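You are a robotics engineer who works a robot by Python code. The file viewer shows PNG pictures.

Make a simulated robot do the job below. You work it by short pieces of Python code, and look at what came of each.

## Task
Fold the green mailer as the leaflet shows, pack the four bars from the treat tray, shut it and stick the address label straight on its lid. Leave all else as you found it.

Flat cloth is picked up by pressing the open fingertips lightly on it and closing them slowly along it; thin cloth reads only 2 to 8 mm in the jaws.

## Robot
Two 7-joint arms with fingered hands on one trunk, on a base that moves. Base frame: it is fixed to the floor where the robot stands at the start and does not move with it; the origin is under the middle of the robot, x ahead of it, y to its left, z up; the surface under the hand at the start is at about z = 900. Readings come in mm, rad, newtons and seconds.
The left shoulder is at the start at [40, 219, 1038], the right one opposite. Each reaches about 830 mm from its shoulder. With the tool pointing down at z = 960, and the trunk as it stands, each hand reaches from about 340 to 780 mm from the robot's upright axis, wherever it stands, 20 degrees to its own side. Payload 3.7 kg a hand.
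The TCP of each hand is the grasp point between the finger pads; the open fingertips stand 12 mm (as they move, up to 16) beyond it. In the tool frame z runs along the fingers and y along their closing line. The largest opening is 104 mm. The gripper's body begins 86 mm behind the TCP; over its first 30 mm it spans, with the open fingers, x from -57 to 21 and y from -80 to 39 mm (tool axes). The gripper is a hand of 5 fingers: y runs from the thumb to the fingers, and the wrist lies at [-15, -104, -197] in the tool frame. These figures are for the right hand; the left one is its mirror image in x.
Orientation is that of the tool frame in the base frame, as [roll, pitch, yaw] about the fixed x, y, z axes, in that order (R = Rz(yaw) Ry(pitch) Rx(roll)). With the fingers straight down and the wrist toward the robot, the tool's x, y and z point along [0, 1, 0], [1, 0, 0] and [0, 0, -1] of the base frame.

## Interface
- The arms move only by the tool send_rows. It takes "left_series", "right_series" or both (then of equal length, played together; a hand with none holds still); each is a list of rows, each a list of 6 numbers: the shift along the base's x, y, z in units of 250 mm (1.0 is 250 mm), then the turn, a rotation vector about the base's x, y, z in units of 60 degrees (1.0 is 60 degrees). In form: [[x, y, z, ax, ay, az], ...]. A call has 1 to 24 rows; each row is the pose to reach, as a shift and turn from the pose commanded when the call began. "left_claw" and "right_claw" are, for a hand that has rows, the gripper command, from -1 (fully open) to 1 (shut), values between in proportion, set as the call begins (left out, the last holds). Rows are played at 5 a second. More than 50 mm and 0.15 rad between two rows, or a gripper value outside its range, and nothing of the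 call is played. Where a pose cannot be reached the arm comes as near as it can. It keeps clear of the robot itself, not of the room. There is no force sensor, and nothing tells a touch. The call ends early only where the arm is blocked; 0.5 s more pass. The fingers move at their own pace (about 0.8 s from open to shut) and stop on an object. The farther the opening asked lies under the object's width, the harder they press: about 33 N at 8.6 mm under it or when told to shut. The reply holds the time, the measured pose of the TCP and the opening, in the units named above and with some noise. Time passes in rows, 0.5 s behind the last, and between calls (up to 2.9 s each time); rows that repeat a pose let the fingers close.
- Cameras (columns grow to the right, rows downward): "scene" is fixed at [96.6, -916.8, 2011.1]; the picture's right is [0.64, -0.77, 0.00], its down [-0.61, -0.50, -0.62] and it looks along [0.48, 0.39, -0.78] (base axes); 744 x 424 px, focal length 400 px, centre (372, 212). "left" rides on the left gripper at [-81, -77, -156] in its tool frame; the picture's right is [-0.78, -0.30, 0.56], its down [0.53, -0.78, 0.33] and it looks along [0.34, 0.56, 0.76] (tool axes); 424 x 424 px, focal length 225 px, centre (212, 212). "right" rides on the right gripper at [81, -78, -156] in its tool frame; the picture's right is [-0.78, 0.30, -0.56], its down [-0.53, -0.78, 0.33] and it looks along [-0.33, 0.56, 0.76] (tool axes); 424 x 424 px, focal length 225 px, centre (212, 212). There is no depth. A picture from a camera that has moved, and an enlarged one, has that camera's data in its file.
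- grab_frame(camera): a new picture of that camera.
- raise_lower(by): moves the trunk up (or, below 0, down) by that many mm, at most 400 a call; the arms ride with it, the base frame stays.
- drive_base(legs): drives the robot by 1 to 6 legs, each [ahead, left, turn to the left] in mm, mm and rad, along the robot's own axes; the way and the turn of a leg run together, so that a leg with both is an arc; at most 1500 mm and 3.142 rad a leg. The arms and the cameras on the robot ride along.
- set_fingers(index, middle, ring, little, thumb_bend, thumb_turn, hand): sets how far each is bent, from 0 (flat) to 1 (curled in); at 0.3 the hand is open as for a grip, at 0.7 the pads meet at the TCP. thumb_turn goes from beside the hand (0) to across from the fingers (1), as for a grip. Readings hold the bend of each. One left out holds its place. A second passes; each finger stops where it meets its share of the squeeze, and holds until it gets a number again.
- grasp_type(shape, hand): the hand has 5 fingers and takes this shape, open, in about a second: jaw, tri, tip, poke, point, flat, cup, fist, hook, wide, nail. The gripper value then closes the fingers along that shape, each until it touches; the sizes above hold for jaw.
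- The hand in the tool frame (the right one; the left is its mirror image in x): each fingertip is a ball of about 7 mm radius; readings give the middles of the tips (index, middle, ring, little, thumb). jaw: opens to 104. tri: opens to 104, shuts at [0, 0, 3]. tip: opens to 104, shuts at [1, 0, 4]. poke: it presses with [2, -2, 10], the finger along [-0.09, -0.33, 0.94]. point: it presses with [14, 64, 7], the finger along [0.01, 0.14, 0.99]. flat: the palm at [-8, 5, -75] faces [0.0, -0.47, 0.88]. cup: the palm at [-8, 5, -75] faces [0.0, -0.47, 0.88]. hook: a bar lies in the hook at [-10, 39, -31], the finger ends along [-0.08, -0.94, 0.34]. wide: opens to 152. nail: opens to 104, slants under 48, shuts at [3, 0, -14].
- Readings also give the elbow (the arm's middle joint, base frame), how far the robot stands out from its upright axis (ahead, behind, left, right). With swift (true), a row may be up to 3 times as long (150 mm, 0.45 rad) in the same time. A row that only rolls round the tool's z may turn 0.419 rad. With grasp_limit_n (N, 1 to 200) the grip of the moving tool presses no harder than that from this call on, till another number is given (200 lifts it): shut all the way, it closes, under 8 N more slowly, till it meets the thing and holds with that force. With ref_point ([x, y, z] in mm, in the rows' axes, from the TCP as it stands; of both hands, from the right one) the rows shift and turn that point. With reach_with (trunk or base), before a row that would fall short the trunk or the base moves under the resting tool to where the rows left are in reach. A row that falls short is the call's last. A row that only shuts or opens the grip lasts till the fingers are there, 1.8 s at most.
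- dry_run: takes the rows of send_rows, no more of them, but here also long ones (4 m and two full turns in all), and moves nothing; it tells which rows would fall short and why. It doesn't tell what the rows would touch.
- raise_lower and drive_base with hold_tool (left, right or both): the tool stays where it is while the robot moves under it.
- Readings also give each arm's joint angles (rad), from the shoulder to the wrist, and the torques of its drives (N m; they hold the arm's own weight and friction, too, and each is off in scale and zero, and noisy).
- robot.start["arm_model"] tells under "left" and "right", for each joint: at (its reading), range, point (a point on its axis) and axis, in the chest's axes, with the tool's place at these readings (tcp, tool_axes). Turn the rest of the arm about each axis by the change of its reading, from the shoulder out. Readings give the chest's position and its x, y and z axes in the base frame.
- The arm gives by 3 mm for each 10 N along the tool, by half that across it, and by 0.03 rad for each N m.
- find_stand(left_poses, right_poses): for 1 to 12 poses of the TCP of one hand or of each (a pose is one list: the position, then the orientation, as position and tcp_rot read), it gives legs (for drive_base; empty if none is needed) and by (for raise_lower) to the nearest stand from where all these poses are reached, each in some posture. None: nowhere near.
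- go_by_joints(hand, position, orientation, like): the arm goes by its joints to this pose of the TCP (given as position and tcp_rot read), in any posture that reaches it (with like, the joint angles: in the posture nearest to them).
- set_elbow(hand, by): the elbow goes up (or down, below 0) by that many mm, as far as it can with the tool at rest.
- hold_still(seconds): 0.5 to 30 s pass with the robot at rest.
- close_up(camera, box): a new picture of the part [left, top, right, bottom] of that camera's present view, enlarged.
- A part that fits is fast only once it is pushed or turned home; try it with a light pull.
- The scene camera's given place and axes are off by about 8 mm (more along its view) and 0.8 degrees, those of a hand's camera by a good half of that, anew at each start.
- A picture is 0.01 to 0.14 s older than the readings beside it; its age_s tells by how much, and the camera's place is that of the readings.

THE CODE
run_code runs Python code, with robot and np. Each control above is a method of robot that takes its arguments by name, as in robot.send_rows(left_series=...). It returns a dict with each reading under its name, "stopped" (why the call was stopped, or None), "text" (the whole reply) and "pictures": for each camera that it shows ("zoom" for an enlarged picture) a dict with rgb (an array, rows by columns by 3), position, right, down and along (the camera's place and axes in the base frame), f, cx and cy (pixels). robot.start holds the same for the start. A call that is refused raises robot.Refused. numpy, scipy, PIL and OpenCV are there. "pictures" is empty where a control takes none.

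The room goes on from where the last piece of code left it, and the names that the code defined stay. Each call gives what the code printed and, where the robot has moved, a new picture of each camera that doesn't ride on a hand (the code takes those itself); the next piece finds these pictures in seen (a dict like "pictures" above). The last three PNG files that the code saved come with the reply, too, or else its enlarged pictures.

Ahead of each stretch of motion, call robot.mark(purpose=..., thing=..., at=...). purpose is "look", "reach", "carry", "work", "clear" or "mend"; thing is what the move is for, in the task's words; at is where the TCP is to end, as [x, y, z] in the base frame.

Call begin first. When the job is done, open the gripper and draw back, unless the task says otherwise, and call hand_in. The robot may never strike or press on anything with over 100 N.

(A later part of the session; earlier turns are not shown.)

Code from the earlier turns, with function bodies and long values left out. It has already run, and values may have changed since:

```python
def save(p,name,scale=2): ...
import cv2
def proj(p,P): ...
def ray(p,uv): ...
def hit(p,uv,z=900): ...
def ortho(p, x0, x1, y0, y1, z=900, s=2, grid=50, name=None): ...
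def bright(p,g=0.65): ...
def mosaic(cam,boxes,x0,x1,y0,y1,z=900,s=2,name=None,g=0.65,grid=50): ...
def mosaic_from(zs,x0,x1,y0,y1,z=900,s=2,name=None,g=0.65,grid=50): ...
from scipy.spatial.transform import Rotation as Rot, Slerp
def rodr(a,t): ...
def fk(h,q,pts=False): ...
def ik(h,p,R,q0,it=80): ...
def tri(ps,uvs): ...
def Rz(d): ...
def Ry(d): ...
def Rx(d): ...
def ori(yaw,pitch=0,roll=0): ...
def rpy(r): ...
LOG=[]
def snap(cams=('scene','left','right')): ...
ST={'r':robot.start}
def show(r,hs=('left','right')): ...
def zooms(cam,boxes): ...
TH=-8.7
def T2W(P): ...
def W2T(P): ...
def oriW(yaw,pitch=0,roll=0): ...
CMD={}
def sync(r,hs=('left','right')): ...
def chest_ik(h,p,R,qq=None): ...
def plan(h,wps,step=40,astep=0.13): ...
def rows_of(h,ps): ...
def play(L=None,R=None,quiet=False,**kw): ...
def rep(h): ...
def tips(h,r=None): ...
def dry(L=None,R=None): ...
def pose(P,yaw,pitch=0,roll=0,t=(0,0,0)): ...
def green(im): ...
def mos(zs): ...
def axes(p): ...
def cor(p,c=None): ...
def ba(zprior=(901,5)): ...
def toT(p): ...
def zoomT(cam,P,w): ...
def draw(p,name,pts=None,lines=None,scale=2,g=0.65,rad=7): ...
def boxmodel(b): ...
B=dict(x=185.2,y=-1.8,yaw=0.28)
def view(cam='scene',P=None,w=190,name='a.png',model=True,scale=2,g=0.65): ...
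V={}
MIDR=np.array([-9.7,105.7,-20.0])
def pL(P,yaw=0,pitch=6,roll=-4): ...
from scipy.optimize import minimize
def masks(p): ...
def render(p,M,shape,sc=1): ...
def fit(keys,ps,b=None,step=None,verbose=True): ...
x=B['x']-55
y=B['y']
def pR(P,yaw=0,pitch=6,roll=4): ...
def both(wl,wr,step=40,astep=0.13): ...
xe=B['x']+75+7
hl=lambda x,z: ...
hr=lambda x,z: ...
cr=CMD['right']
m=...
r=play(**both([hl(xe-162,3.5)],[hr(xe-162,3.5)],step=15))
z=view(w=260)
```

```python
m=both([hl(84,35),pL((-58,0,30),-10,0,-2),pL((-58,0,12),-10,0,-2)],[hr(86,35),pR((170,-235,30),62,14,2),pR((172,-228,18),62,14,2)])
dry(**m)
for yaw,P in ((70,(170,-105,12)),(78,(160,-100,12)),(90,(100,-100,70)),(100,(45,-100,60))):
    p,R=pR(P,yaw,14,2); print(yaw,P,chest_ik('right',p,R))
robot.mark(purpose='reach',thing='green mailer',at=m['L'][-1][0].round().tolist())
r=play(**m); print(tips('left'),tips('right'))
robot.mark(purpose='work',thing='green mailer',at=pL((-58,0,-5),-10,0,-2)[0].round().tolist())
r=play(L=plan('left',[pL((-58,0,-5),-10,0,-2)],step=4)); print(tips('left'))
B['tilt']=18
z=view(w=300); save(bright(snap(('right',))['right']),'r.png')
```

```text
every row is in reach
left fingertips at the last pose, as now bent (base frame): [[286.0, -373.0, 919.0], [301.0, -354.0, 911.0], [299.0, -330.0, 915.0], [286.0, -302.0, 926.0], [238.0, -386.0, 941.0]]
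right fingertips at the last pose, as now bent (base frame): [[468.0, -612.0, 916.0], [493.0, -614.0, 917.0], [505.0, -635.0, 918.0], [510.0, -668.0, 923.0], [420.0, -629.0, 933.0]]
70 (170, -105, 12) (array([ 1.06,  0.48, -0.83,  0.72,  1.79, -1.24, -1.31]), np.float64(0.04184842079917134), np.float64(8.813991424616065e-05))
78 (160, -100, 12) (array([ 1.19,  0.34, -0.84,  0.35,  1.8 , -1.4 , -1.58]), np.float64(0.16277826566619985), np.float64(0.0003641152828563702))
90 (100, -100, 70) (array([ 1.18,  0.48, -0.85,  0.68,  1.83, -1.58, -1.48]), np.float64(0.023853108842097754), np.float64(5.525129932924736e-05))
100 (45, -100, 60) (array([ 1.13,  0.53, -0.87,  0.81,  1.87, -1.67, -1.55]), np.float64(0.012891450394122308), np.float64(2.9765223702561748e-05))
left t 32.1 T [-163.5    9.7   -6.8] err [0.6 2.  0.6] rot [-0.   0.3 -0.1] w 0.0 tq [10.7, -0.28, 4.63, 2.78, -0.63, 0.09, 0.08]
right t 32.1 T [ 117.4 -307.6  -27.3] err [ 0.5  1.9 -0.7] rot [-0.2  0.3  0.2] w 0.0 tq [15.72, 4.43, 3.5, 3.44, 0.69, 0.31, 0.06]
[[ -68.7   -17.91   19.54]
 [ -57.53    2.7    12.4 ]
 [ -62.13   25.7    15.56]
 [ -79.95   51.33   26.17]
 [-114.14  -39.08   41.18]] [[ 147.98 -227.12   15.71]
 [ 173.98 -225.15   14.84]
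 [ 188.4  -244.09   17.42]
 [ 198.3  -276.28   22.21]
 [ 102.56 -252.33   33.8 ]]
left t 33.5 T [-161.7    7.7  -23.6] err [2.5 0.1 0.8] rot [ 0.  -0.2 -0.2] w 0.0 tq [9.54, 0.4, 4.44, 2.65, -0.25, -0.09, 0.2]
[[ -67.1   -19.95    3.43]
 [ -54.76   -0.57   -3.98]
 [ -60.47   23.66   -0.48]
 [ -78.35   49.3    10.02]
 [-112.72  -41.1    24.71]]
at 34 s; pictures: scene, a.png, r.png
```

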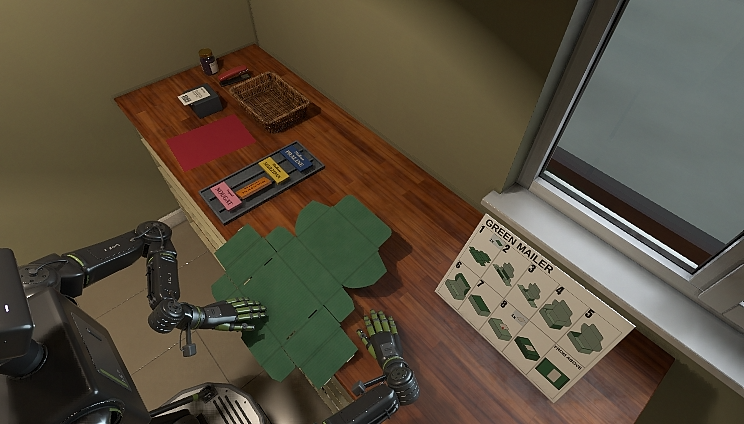

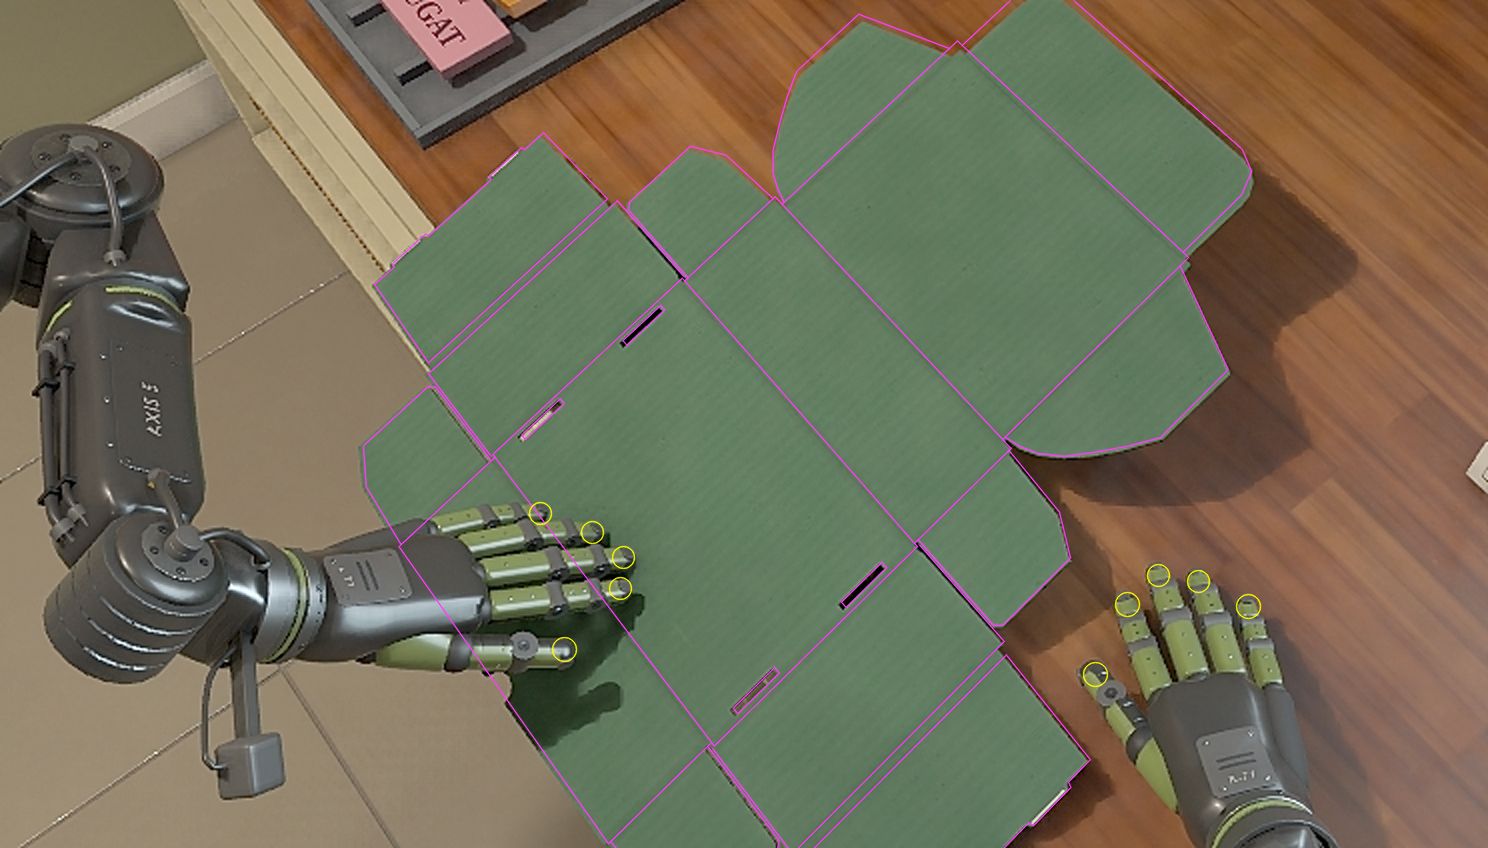

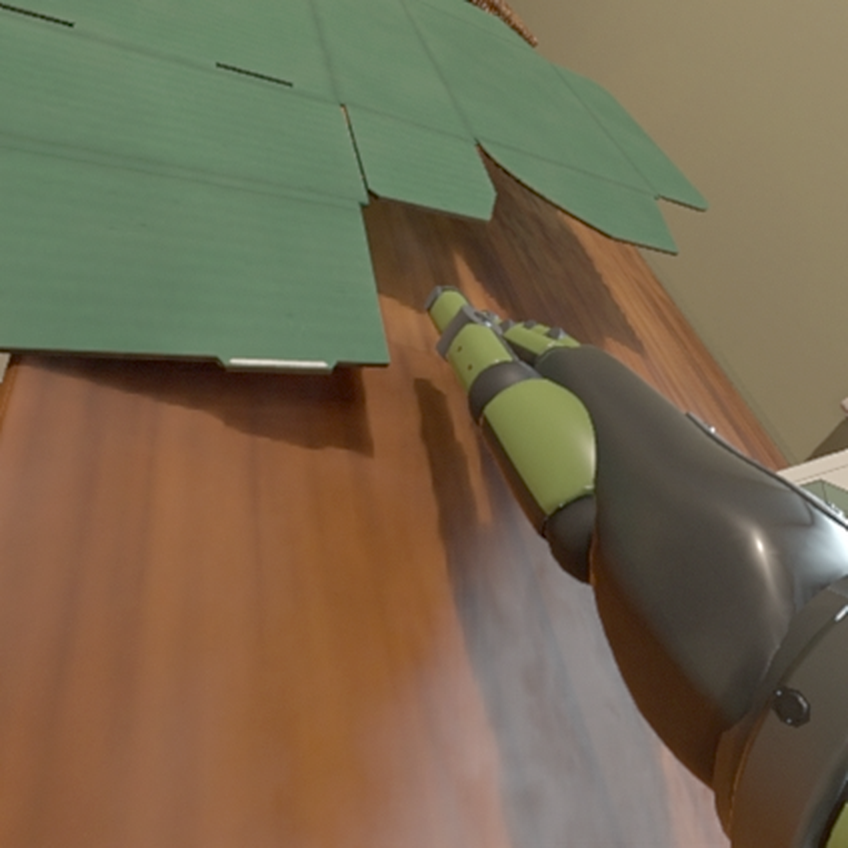

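```python
fit(['x','y','yaw','tilt','b'],[V['scene']],step={'tilt':2,'b':2,'x':2,'y':2,'yaw':.5})
def cur(h,r=None):
    r=r or ST['r']; return W2T(r[h+'_position']),Rz(-TH)@rpy(r[h+'_tcp_rot'])
def toTool(p,h):
    P,R=cur(h); q=dict(p); M=R.T
    if h=='left': M=np.diag([-1,1,1])@M
    q['position']=M@(p['position']-P)
    for k in ('right','down','along'): q[k]=M@p[k]
    return q
PL,RL=cur('left'); PR,RR_=cur('right')
hzL=zoomT('scene',PL+RL@[0,-20,-110],170); hzR=zoomT('scene',PR+RR_@[0,-20,-110],190)
draw(hzL,'a.png',g=.55); draw(hzR,'b.png',g=.55)
hzL=toTool(hzL,'left'); hzR=toTool(hzR,'right'); hzC=toTool(toT(LOG[-1]['right']),'right')
```

```text
fit 2375 {'x': -2.9, 'y': -1.7, 'yaw': 0.5, 'tilt': 14.4, 'b': 1.5}
at 34 s; pictures: a.png, b.png
```

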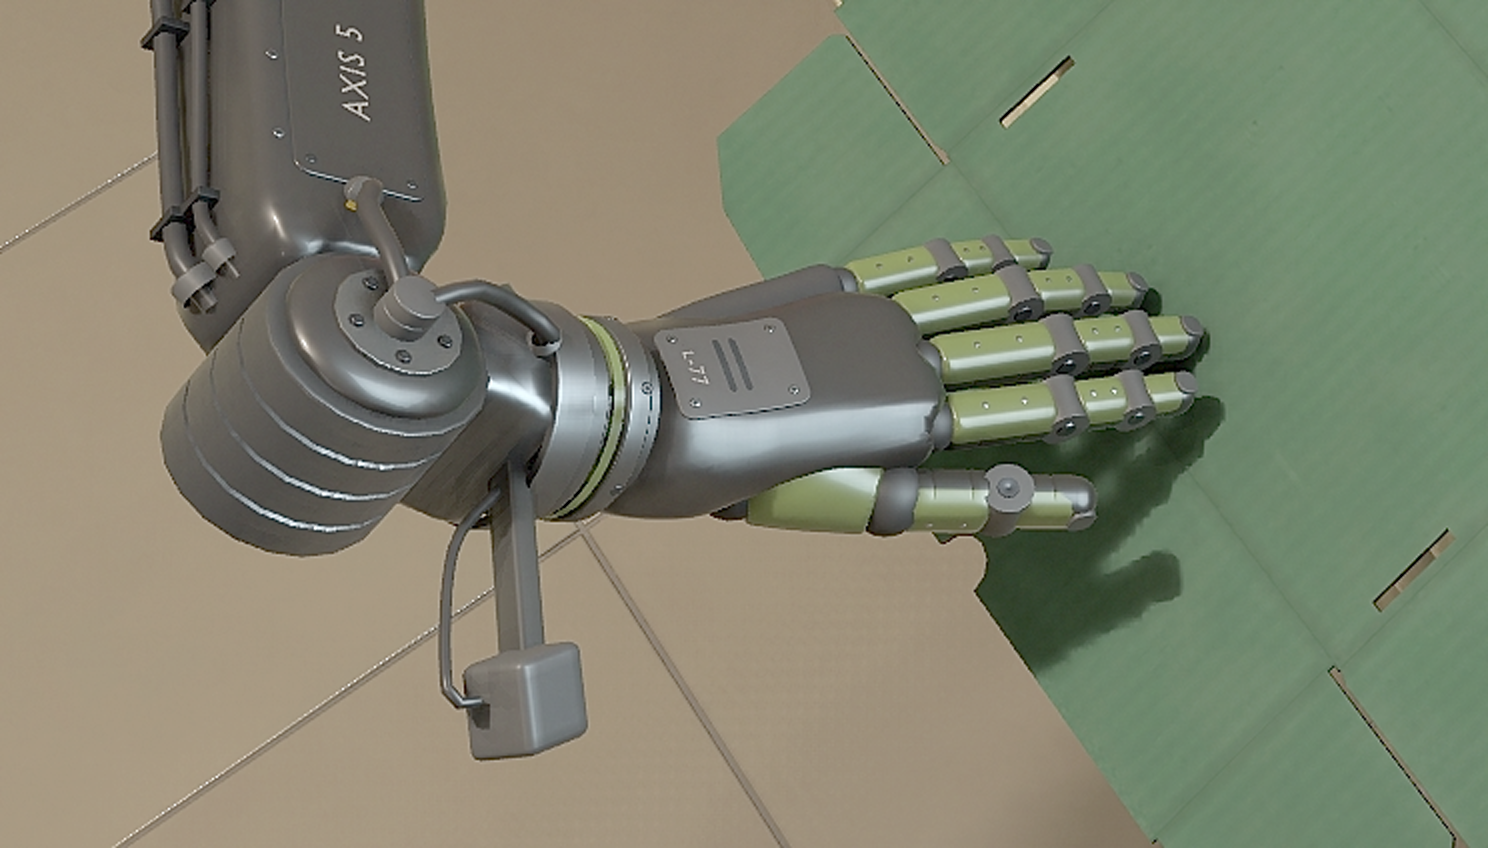

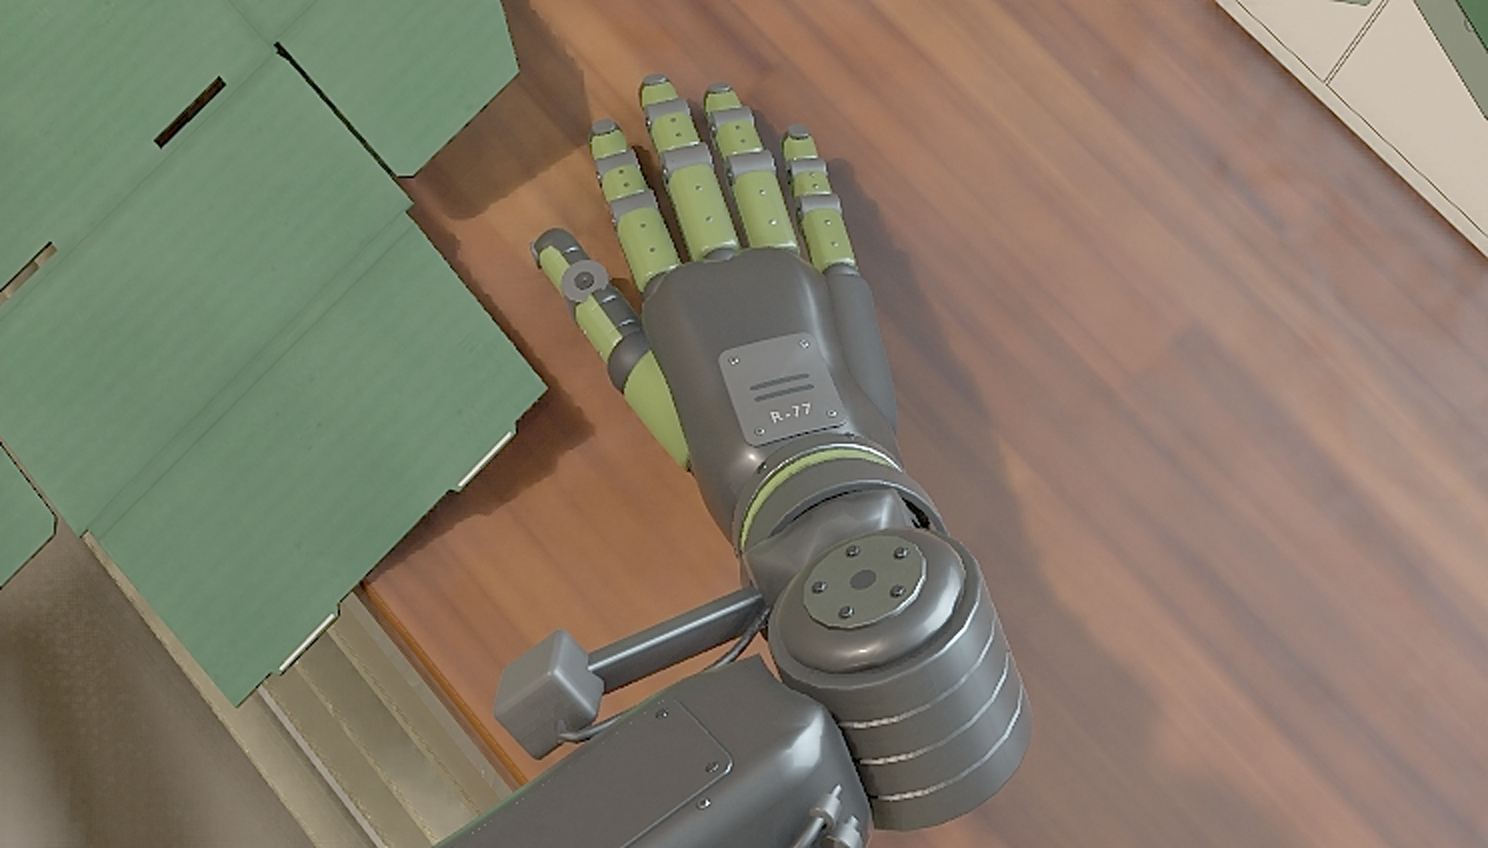

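```python
pairs={'iMCP':((930,425),(662,292)),'mMCP':((925,360),(714,268)),'rMCP':((880,318),(778,262)),'lMCP':((838,285),(840,275)),
'iPIP':((1066,408),(633,218)),'mPIP':((1064,345),(688,168)),'rPIP':((1017,294),(753,172)),'lPIP':((945,260),(820,210)),
'iDIP':((1133,399),(617,170)),'mDIP':((1138,338),(668,122)),'iT':((1178,394),(605,140)),'tT':((1078,500),(552,250)),'tIP':((1009,500),(584,287)),'tMCP':((892,500),(634,365)),'cam':((525,700),(548,693)),
'plate1':((770,328),(805,344)),'plate2':((794,390),(735,360)),'plate3':((672,340),(832,413)),'plate4':((696,403),(759,432))}
for k,(a,b) in pairs.items():
    X,e=tri([hzL,hzR],[np.array(a)/2,np.array(b)/2]); print(k,X.round(1),e)
for k,(a,c) in {'tIP':((1009,500),(462,335)),'tMCP':((892,500),(505,390)),'tCMC':((740,492),(575,538)),'tT':((1078,500),(445,305))}.items():
    X,e=tri([hzL,hzC],[np.array(a)/2,np.array(c)/2]); print(k,X.round(1),e)
```

```text
iMCP [ 14.2  28.1 -84.4] [1.6, 1.6]
mMCP [ -5.2  33.  -87.7] [0.1, 0.1]
rMCP [-25.8  27.8 -91. ] [2.4, 2.4]
lMCP [-46.5  19.6 -87.2] [2.3, 2.3]
iPIP [ 12.4  62.3 -49.2] [1.8, 1.8]
mPIP [ -9.5  72.2 -50.9] [1.1, 1.1]
rPIP [-31.2  65.3 -57.3] [0.8, 0.8]
lPIP [-51.   48.1 -63.2] [0.7, 0.7]
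iDIP [ 12.4  82.  -34.5] [1.6, 1.6]
mDIP [ -9.1  93.1 -33.4] [0.4, 0.4]
iT [ 12.9  95.1 -24.5] [1.8, 1.8]
tT [ 43.6  56.  -49.1] [0.1, 0.1]
tIP [ 36.9  38.9 -58.8] [1.2, 1.2]
tMCP [ 27.6   8.5 -76. ] [0.8, 0.8]
cam [  85.6  -86.7 -171.4] [1.2, 1.2]
plate1 [ -24.4   -1.6 -115.3] [1.4, 1.4]
plate2 [  -0.4   -1.6 -115.2] [1.4, 1.4]
plate3 [ -24.4  -26.1 -133.5] [1.6, 1.6]
plate4 [   0.1  -26.2 -133.7] [1.2, 1.2]
tIP [ 36.7  37.6 -56.3] [0.6, 0.6]
tMCP [ 28.3   7.8 -76.8] [0.1, 0.1]
tCMC [  9.7 -30.1 -91.4] [0.1, 0.1]
tT [ 43.2  55.8 -46.5] [0.9, 0.9]
at 34 s; pictures: none, as the robot has not moved
```

```python
FLAT=np.array([[10.8,93.5,-21],[-9.9,105.8,-20],[-32.3,97.6,-24],[-54.8,74.4,-34.5],[41,56,-47.5]])
MCP=np.array([[12,28,-81],[-7,33,-85],[-27,28,-88],[-46,19,-86.]])
def seg(a,b,r0,r1,n,tag): return [(a+(b-a)*t,r0+(r1-r0)*t,tag) for t in np.linspace(0,1,n)]
def handmodel(F):
    "F: right-hand fingertip list (tool frame) -> spheres"
    S=[]; F=np.array(F,float)
    for i,nm in enumerate(('index','middle','ring','little')):
        a=MCP[i]; b=F[i]; Lf=np.linalg.norm(FLAT[i]-a); d=np.linalg.norm(b-a); u=(b-a)/d
        nrm=np.array([0,u[2],-u[1]]); nrm/=np.linalg.norm(nrm)   # dorsal
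        l1=0.5*Lf; l2=0.5*Lf*(1-0.25*(1-min(d/Lf,1))); 
        x=np.clip((d*d+l1*l1-l2*l2)/(2*d),-l1,l1); hh=np.sqrt(max(l1*l1-x*x,0)); pip=a+u*x+nrm*hh
        S+=seg(a,pip,10,9.5,7,nm)+seg(pip,b,9.5,7,8,nm); S.append((b,7,nm+'T'))
        S+=seg(a+[0,-8,-4],np.array([-14+(a[0]+17)*0.5,-48,-124.]),13,20,8,'palm')
    c=np.array([10,-30,-91.]) if F[4][0]>25 else np.array([2,-42,-88.]); t=F[4]; d=np.linalg.norm(t-c); u=(t-c)/d
    Lt=102; hh=np.sqrt(max((Lt/2)**2-(d/2)**2,0))*0.8
    nrm=np.array([1.,-0.3,0]) if F[4][0]>25 else np.array([0,-u[2],u[1]]); nrm-=u*(nrm@u); nrm/=np.linalg.norm(nrm)
    m=c+u*d*0.47+nrm*hh*(0.6 if F[4][0]>25 else 1)
    S+=seg(c,m,13,11.5,8,'thumb')+seg(m,t,10.5,8,9,'thumb'); S.append((t,7.5,'thumbT'))
    S+=seg(np.array([-14,-58,-136.]),np.array([-15,-80,-165.]),35,38,4,'flange')
    S.append((np.array([-15,-104,-197.]),58,'wrist'))
    S+=seg(np.array([20,-84,-168.]),np.array([86,-86,-170.]),9,9,8,'cam'); S.append((np.array([86,-86,-170.]),23,'cam'))
    return np.array([s[0] for s in S]),np.array([s[1] for s in S]),np.array([s[2] for s in S])
def dpoly(P,V_):
    o=V_[0]; n=np.zeros(3)
    for i in range(len(V_)): n+=np.cross(V_[i]-o,V_[(i+1)%len(V_)]-o)
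    n/=np.linalg.norm(n); u=(V_[1]-o)/np.linalg.norm(V_[1]-o); v=np.cross(n,u)
    c=np.float32(np.c_[(V_-o)@u,(V_-o)@v]); D=P-o
    dd=np.array([max(0,-cv2.pointPolygonTest(c,(float(a),float(b)),True)) for a,b in zip(D@u,D@v)])
    return np.hypot(dd,D@n)
def handT(h,ps,F):
    C,Rd,tg=handmodel(F)
    if h=='left': C=C*[-1,1,1]
    return W2T(C@ps[1].T+ps[0]),Rd,tg
def clear(h,ps,b,F=FLAT,lim=8,other=None):
    C,Rd,tg=handT(h,ps,F); out={}
    for k,Vv in boxmodel(b).items():
        if k[0]=='s': continue
        d=dpoly(C,Vv)-Rd-0.8; i=d.argmin()
        if d[i]<lim: out[k]=(str(tg[i]),round(float(d[i]),1))
    d=np.where(C[:,0]>-19,C[:,2],np.hypot(C[:,0]+19,np.maximum(C[:,2],0)))-Rd; i=d.argmin()
    if d[i]<lim: out['table']=(str(tg[i]),round(float(d[i]),1))
    if other is not None:
        C2,R2,t2=handT('left' if h=='right' else 'right',*other); D=np.linalg.norm(C[:,None]-C2[None],axis=-1)-Rd[:,None]-R2[None]; i,j=np.unravel_index(D.argmin(),D.shape)
        if D[i,j]<25: out['other']=(str(tg[i]),str(t2[j]),round(float(D[i,j]),1))
    return out
THR=FLAT[4]
b0=dict(B,tilt=17,b=-2)
for yaw,pit,rol,P in ((72,22,0,(152,-140,20)),(75,22,0,(152,-100,20)),(75,24,4,(155,-100,20))):
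    ps=pose(P,yaw,pit,rol,THR); print(P,clear('right',ps,b0),chest_ik('right',*ps)[:2])
for th,yaw,pit in ((22,75,22),(35,80,18),(50,85,14),(70,92,10),(90,98,6),(110,100,6),(130,100,6)):
    a=np.radians(th); r_=84
    P=(B['x']+79+r_*np.cos(a)+9*np.sin(a),-98,1.8+r_*np.sin(a)-9*np.cos(a))
    ps=pose(P,yaw,pit,0,THR); print(th,np.round(P),clear('right',ps,dict(B,tilt=0,b=th),other=(pL((50,10,6),-10,6,-4),FLAT)),chest_ik('right',*ps)[:2], clear('left',pL((50,10,9),-10,6,-4),dict(B,tilt=0,b=th),lim=0))
```

```text
(152, -140, 20) {'table': ('index', 2.5)} (array([ 1.24,  0.22, -0.68,  0.05,  1.81, -1.32, -1.77]), np.float64(25.907453817893355))
(152, -100, 20) {'ebr': ('palm', 7.1), 'dr': ('palm', -1.8), 'table': ('index', 2.5)} (array([ 1.13,  0.26, -0.72,  0.36,  1.81, -1.25, -1.6 ]), np.float64(26.88668113379327))
(155, -100, 20) {'dr': ('palm', 3.8), 'table': ('index', 2.2)} (array([ 1.22,  0.17, -0.71,  0.09,  1.85, -1.33, -1.72]), np.float64(39.102680830023154))
22 [157. -98.  25.] {'b': ('thumb', -0.5), 'ebr': ('thumb', -1.3), 'lid': ('thumb', -1.7), 'dr': ('palm', -14.4), 'table': ('index', 7.4)} (array([ 1.25,  0.16, -0.71,  0.07,  1.82, -1.29, -1.74]), np.float64(30.669847197030126)) {'base': ('middle', -0.4)}
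35 [150. -98.  43.] {'b': ('thumb', 1.2), 'ebr': ('thumb', 2.9), 'lid': ('thumb', -1.9), 'dr': ('palm', -13.8)} (array([ 1.32,  0.14, -0.75,  0.03,  1.76, -1.38, -1.74]), np.float64(32.98006707865822)) {'base': ('middle', -0.4)}
50 [137. -98.  60.] {'b': ('thumb', 1.3), 'ebr': ('thumb', 5.8), 'lid': ('thumb', -1.2), 'dr': ('palm', -10.2)} (array([ 1.27,  0.24, -0.8 ,  0.34,  1.71, -1.42, -1.57]), np.float64(28.73665175482335)) {'base': ('middle', -0.4)}
70 [113. -98.  78.] {'b': ('thumb', 1.4), 'lid': ('thumb', -0.6), 'dr': ('thumb', 1.4)} (array([ 1.32,  0.22, -0.84,  0.33,  1.67, -1.53, -1.6 ]), np.float64(22.510648814674134)) {'base': ('middle', -0.4)}
90 [ 85. -98.  86.] {'b': ('thumb', 1.5), 'lid': ('thumb', -0.6), 'dr': ('thumb', 4.2)} (array([ 1.38,  0.17, -0.88,  0.24,  1.63, -1.62, -1.68]), np.float64(11.323498464209981)) {'base': ('middle', -0.4)}
110 [ 56. -98.  84.] {'b': ('thumb', 1.7), 'lid': ('thumb', -0.6), 'dr': ('thumb', 6.0)} (array([ 1.29,  0.27, -0.88,  0.52,  1.66, -1.63, -1.57]), np.float64(0.11568457683198541)) {'base': ('middle', -0.4)}
130 [ 29. -98.  72.] {'b': ('thumb', 2.0), 'lid': ('thumb', -0.4), 'dr': ('thumb', 6.5)} (array([ 1.17,  0.39, -0.86,  0.83,  1.67, -1.59, -1.43]), np.float64(0.014755218698108443)) {'base': ('middle', -0.4)}
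at 34 s; pictures: none, as the robot has not moved
```

```python
robot.mark(purpose='reach',thing='back wall of the green mailer',at=pose((155,-100,20),75,24,4,THR)[0].round().tolist())
r=robot.drive_base(legs=[[30,0,0.17]],hold_tool='both'); show(r); rep('left'); rep('right'); print(r['robot x, y, heading'])
z=view(w=300,model=False); fit(['x','y','yaw','tilt'],[z],step={'tilt':2,'x':2,'y':2,'yaw':.5}); view(w=300)
print(tips('left'))
wp=[pose((150,-215,22),72,22,2,THR),pose((155,-100,20),75,24,4,THR)]
for ps in plan('right',wp,step=25): print(clear('right',ps,dict(B,b=-1)),chest_ik('right',*ps)[1].round())
dry(R=plan('right',wp))
```

```text
t 36.1 stopped: None
  left [198.2, -331.9, 876.2] [3.137, 0.034, 1.241] w 0.0 q [1.021, 0.251, -1.621, 2.292, 0.374, -1.754, 1.532]
  right [425.9, -685.9, 872.1] [2.902, -0.037, 2.512] w 0.0 q [0.637, 1.03, -0.541, 1.138, 1.944, -1.171, -1.22]
left t 36.1 T [-161.8    7.7  -23.8] err [2.4 0.  0.6] rot [ 0.  -0.3 -0.2] w 0.0 tq [9.65, -1.07, 4.09, 2.82, -0.32, -0.01, 0.13]
right t 36.1 T [ 116.8 -307.8  -27.9] err [-0.1  1.7 -1.3] rot [-0.2  0.3  0.2] w 0.0 tq [11.29, 9.26, 6.02, 3.19, 0.71, 0.41, 0.14]
[-97.9, -285.0, 0.013]
fit 2362 {'x': -3.7, 'y': -1.6, 'yaw': 0.5, 'tilt': 17.5, 'b': 1.5}
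[[ -67.25  -19.95    3.42]
 [ -57.55   -0.73   -7.86]
 [ -60.62   23.66   -0.48]
 [ -78.51   49.3     9.97]
 [-112.91  -41.1    24.63]]
{} 0.0
{'table': ('index', 6.8)} 0.0
{'table': ('index', 5.2)} 0.0
{'table': ('index', 3.5)} 0.0
{'table': ('index', 3.2)} 0.0
{'table': ('index', 3.0)} 0.0
{'table': ('index', 2.7)} 0.0
{'table': ('index', 2.4)} 0.0
{'dr': ('palm', 7.6), 'table': ('index', 2.2)} 0.0
every row is in reach
right fingertips at the last pose, as now bent (base frame): [[539.0, -455.0, 908.0], [565.0, -451.0, 910.0], [580.0, -468.0, 910.0], [593.0, -500.0, 909.0], [496.0, -485.0, 919.0]]
at 36 s; pictures: scene, a.png
```

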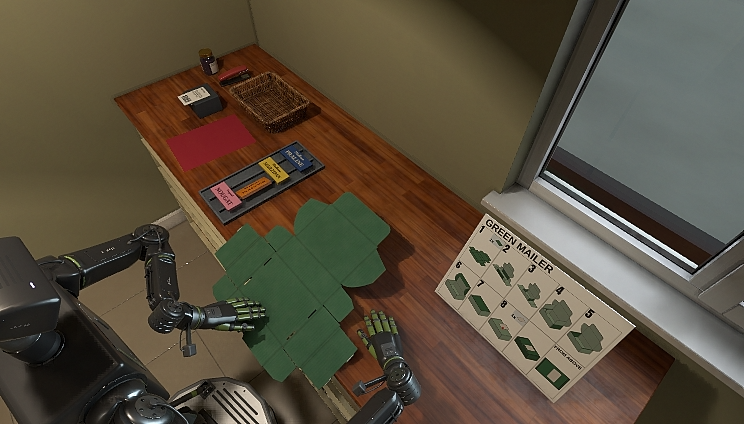

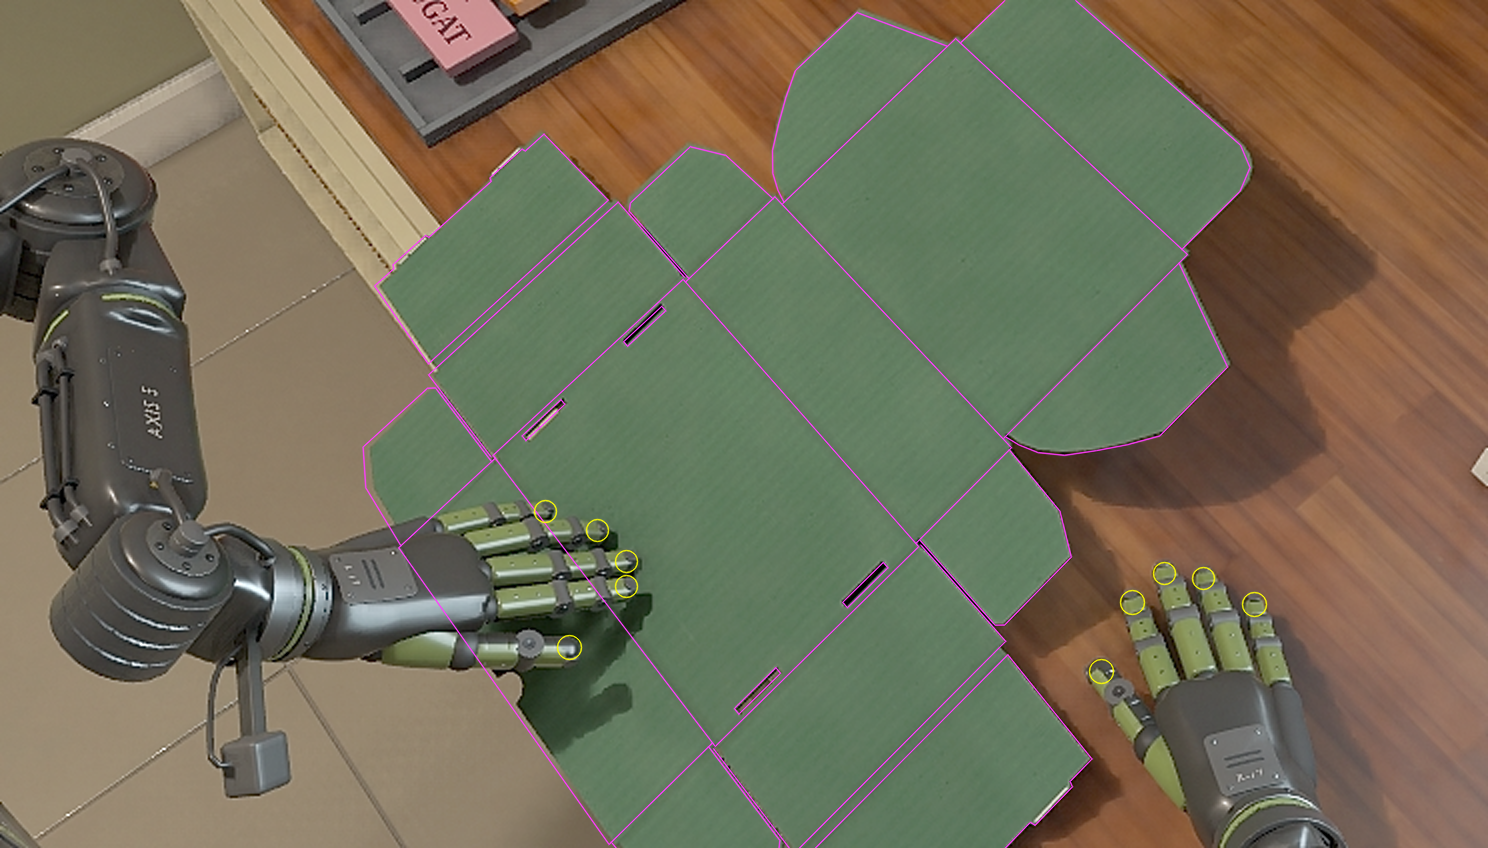

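```python
wp=[pose((150,-215,24),72,22,2,THR),pose((153,-100,22),75,24,4,THR)]
r=play(R=plan('right',wp,step=30))
hold=lambda z,x=45,y=-25:pL((x,y,z),-10,6,-4)
robot.mark(purpose='work',thing='back wall of the green mailer',at=hold(0)[0].round().tolist())
r=play(L=plan('left',[pL((-56,0,12),-10,0,-2),pL((-40,-3,32),-10,2,-2),hold(48,35),hold(34,42)])+[hold(z,42+(34-z)/11) for z in (26,18,10,4,0)])
print(tips('left'))
B.update(tilt=0,b=27); z=view(w=300,model=False); fit(['x','y','yaw','b','dr'],[z],step={'x':2,'y':2,'yaw':.5,'b':3}); view(w=300)
save(bright(snap(('right',))['right']),'r.png')
```

```text
right t 38.1 T [ 182.6 -138.5  -47. ] err [ 1.3  0.9 -0.3] rot [-0.3  0.2  0.5] w 0.0 tq [16.61, 4.22, 4.12, 4.48, 1.03, 0.09, -0.01]
left t 40.8 T [-56.3 -19.  -23.9] err [ 2.4 -0.6  6.1] rot [-0.5 -2.3  0.2] w 0.0 tq [8.6, -0.56, 2.79, 0.73, 0.49, -0.09, 0.17]
[[ 33.84 -44.3   17.24]
 [ 48.85 -24.18  13.56]
 [ 42.52  -0.73  13.11]
 [ 21.85  25.14  18.02]
 [-14.24 -64.46  33.46]]
fit 1665 {'x': -1.3, 'y': -1.8, 'yaw': 2.1, 'tilt': 0, 'b': 19.8, 'dr': 12.2}
at 41 s; pictures: scene, a.png, r.png
```

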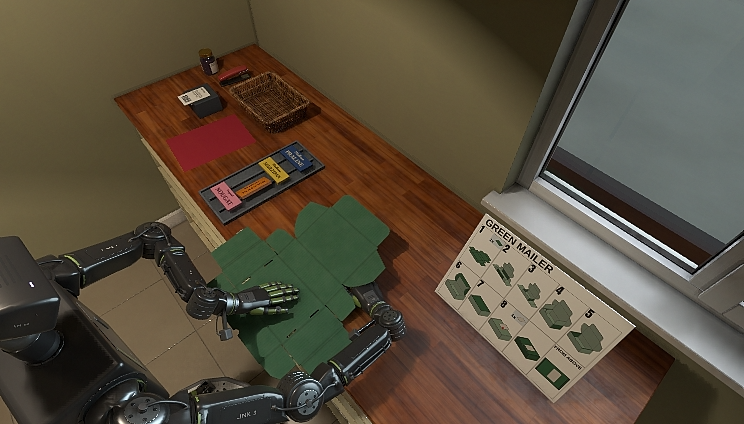

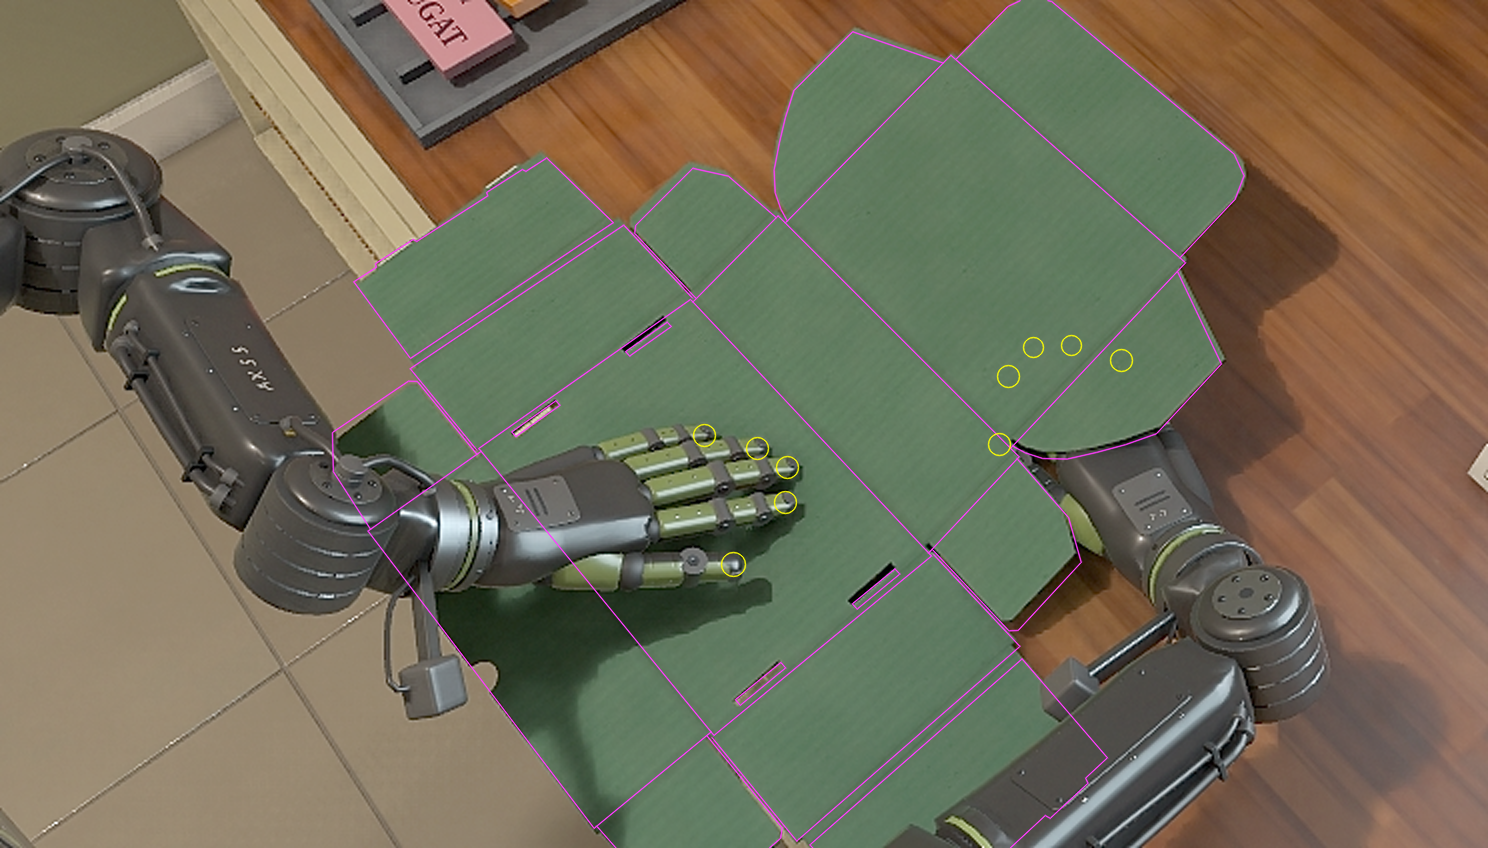

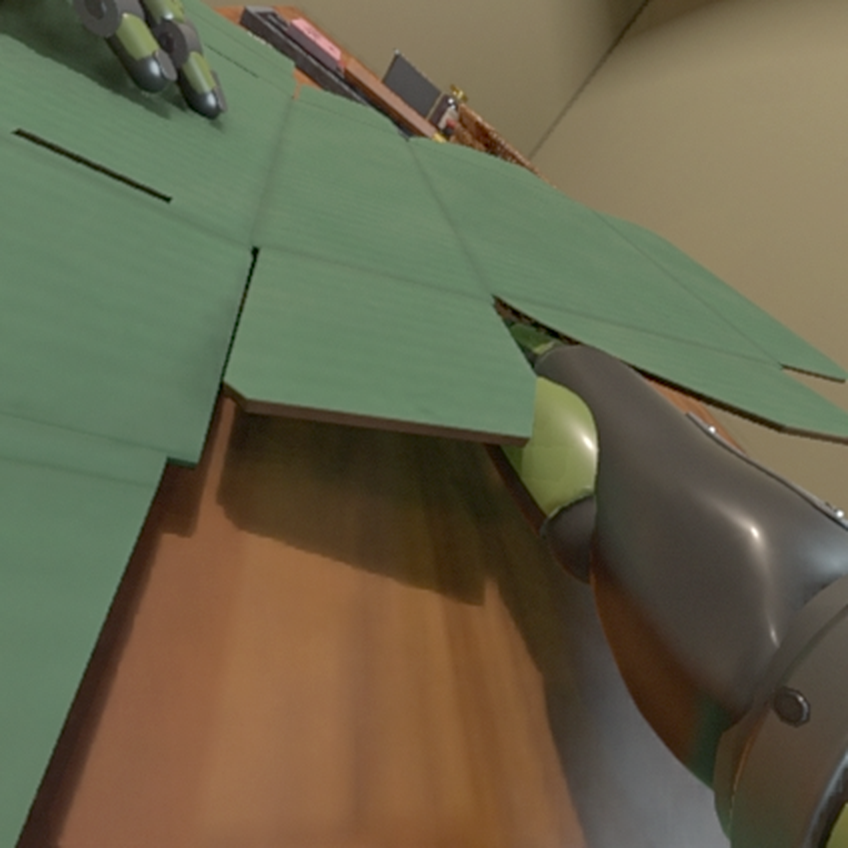

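```python
RL_=[]
_send=robot.send_rows
def B2T(P,b=None):
    b=b or B; return np.array(P,float)@Rz(b['yaw']).T+[b['x'],b['y'],0]
def backpose(th,r_=80,Y=-98,off=8.5):
    a=np.radians(th); yaw=np.interp(th,[22,35,50,70,90,110,130],[75,80,85,92,98,100,100]); pit=np.interp(th,[22,35,50,70,90,110],[24,21,17,12,8,6]); rol=np.interp(th,[22,50],[4,0])
    return pose(B2T((79+r_*np.cos(a)+off*np.sin(a),Y,1.8+r_*np.sin(a)-off*np.cos(a))),yaw,pit,rol,THR)
B['yaw']=1.8
Rr=[backpose(t) for t in range(26,92,5)]
dry(R=Rr)
robot.mark(purpose='work',thing='back wall of the green mailer',at=Rr[-1][0].round().tolist())
r=play(L=[hold(-4,45),hold(-6,45)],R=[CMD['right']]+Rr); RL_.append(r)
print(tips('left')); print(tips('right'))
B.update(b=88,dr=0); z=view(w=300,model=False); fit(['x','y','yaw','b','lid'],[z],step={'x':2,'y':2,'yaw':.5,'b':3,'lid':3}); view(w=300)
save(bright(snap(('right',))['right']),'r.png')
```

```text
every row is in reach
right fingertips at the last pose, as now bent (base frame): [[459.0, -430.0, 962.0], [482.0, -419.0, 959.0], [503.0, -429.0, 963.0], [526.0, -452.0, 971.0], [431.0, -471.0, 981.0]]
left t 44.3 T [-54.8 -18.6 -28.3] err [ 4.  -0.2  7.7] rot [-0.6 -2.9 -0.2] w 0.0 tq [7.0, -0.22, 1.89, 0.45, 1.42, -0.34, 0.15]
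right t 44.3 T [ 135.8 -139.4   27.4] err [0.5 0.4 0.2] rot [-0.5  0.2 -0.3] w 0.0 tq [16.76, 2.81, 4.77, 3.19, 0.89, -0.6, -0.17]
[[ 34.69 -44.3   13.87]
 [ 47.4  -24.65   7.34]
 [ 42.49  -1.35   8.88]
 [ 23.13  25.2   14.32]
 [-13.69 -64.12  29.64]]
[[111.4  -50.33  64.09]
 [132.77 -35.55  58.86]
 [155.32 -42.33  63.22]
 [181.68 -62.23  71.34]
 [ 89.98 -93.99  82.12]]
fit 1801 {'x': -2.7, 'y': -2.6, 'yaw': 1.1, 'tilt': 0, 'b': 91.5, 'dr': 0, 'lid': -1.1}
at 44 s; pictures: scene, a.png, r.png
```

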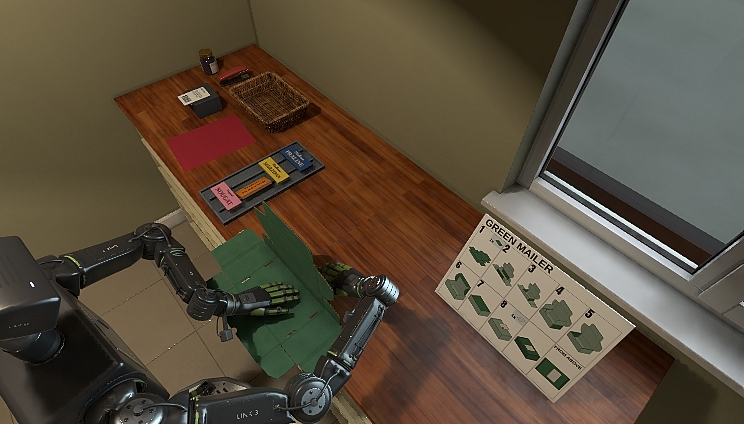

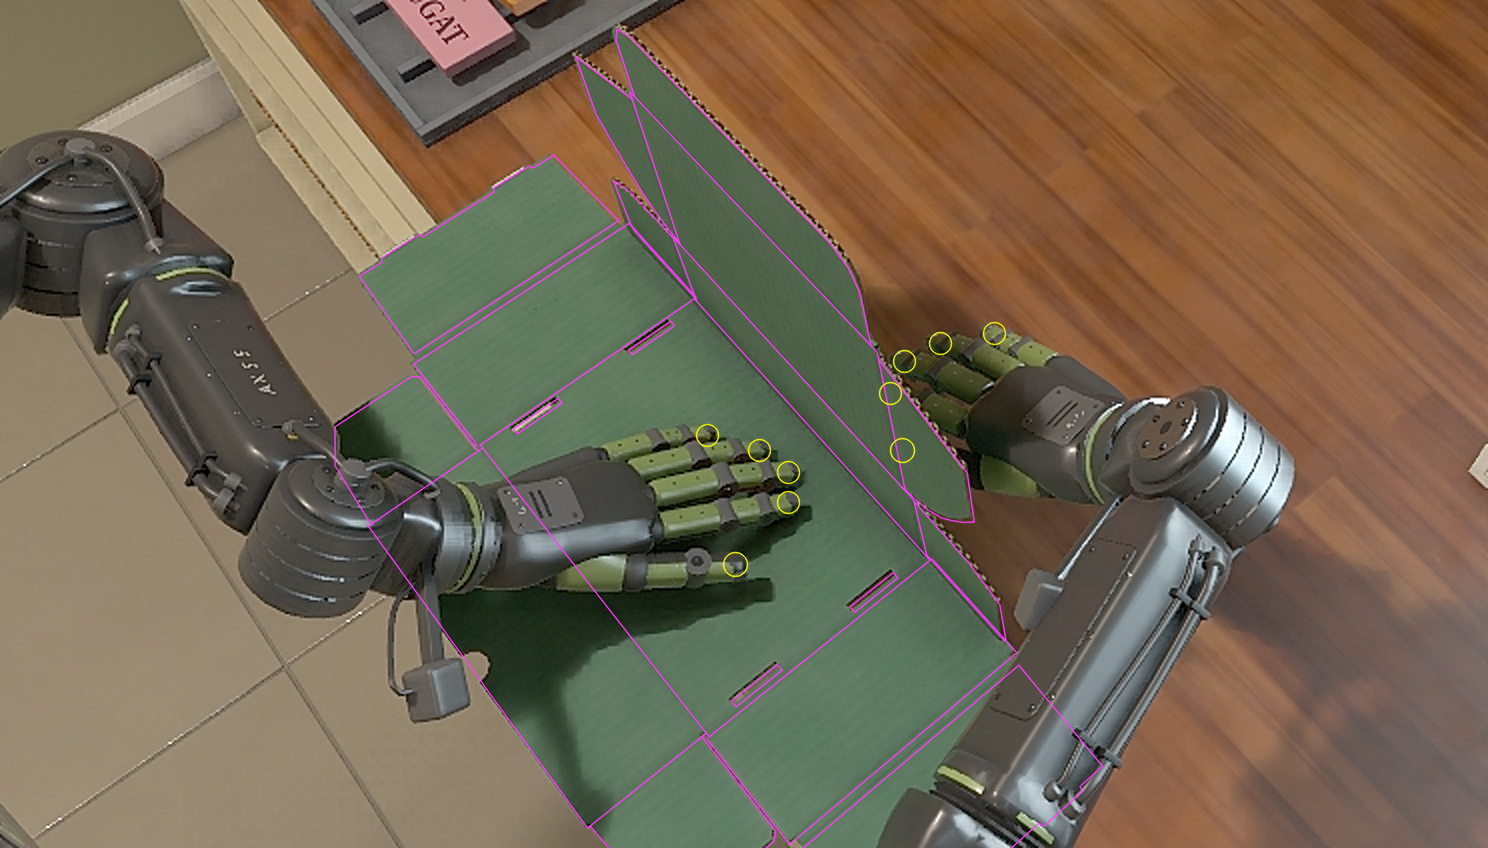

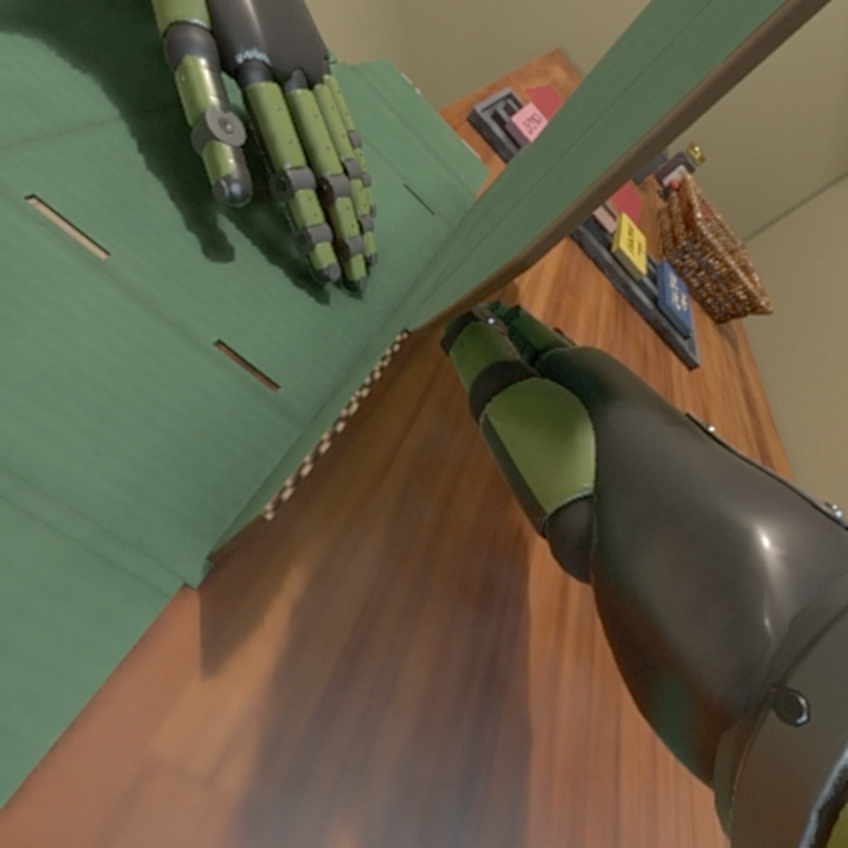

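```python
robot.mark(purpose='work',thing='back wall of the green mailer',at=backpose(114)[0].round().tolist())
r=play(R=[backpose(t,off=10) for t in (96,102,108,114)]); RL_.append(r)
B.update(b=114); z=view(w=300,model=False); fit(['x','y','yaw','b','lid'],[z],step={'x':2,'y':2,'yaw':.5,'b':3,'lid':3})
r=play(R=[backpose(t,off=10) for t in (106,98,90,82)]); RL_.append(r)
B.update(b=92); z=view(w=300,model=False); fit(['x','y','yaw','b','lid'],[z],step={'x':2,'y':2,'yaw':.5,'b':5,'lid':3}); view(w=300)
save(bright(snap(('right',))['right']),'r.png'); print(tips('right')[4])
```

```text
right t 45.6 T [ 102.6 -142.    25.9] err [-1.4  0.3  0. ] rot [-0.3  0.4 -0.1] w 0.0 tq [15.65, 2.9, 5.0, 3.4, 0.85, -0.22, -0.01]
fit 879 {'x': -4.3, 'y': -2.7, 'yaw': 1.4, 'tilt': 0, 'b': 116.0, 'dr': 0, 'lid': 0.1}
right t 47.8 T [ 144.  -140.5   23.6] err [0.5 0.8 0.1] rot [-0.5  0.3  0.2] w 0.0 tq [17.11, 2.26, 4.71, 3.49, 0.95, 0.14, 0.07]
fit 1945 {'x': -3.6, 'y': -0.9, 'yaw': 1.4, 'tilt': 0, 'b': 80.7, 'dr': 0, 'lid': 0.8}
[101.75 -95.19  79.48]
at 48 s; pictures: scene, a.png, r.png
```

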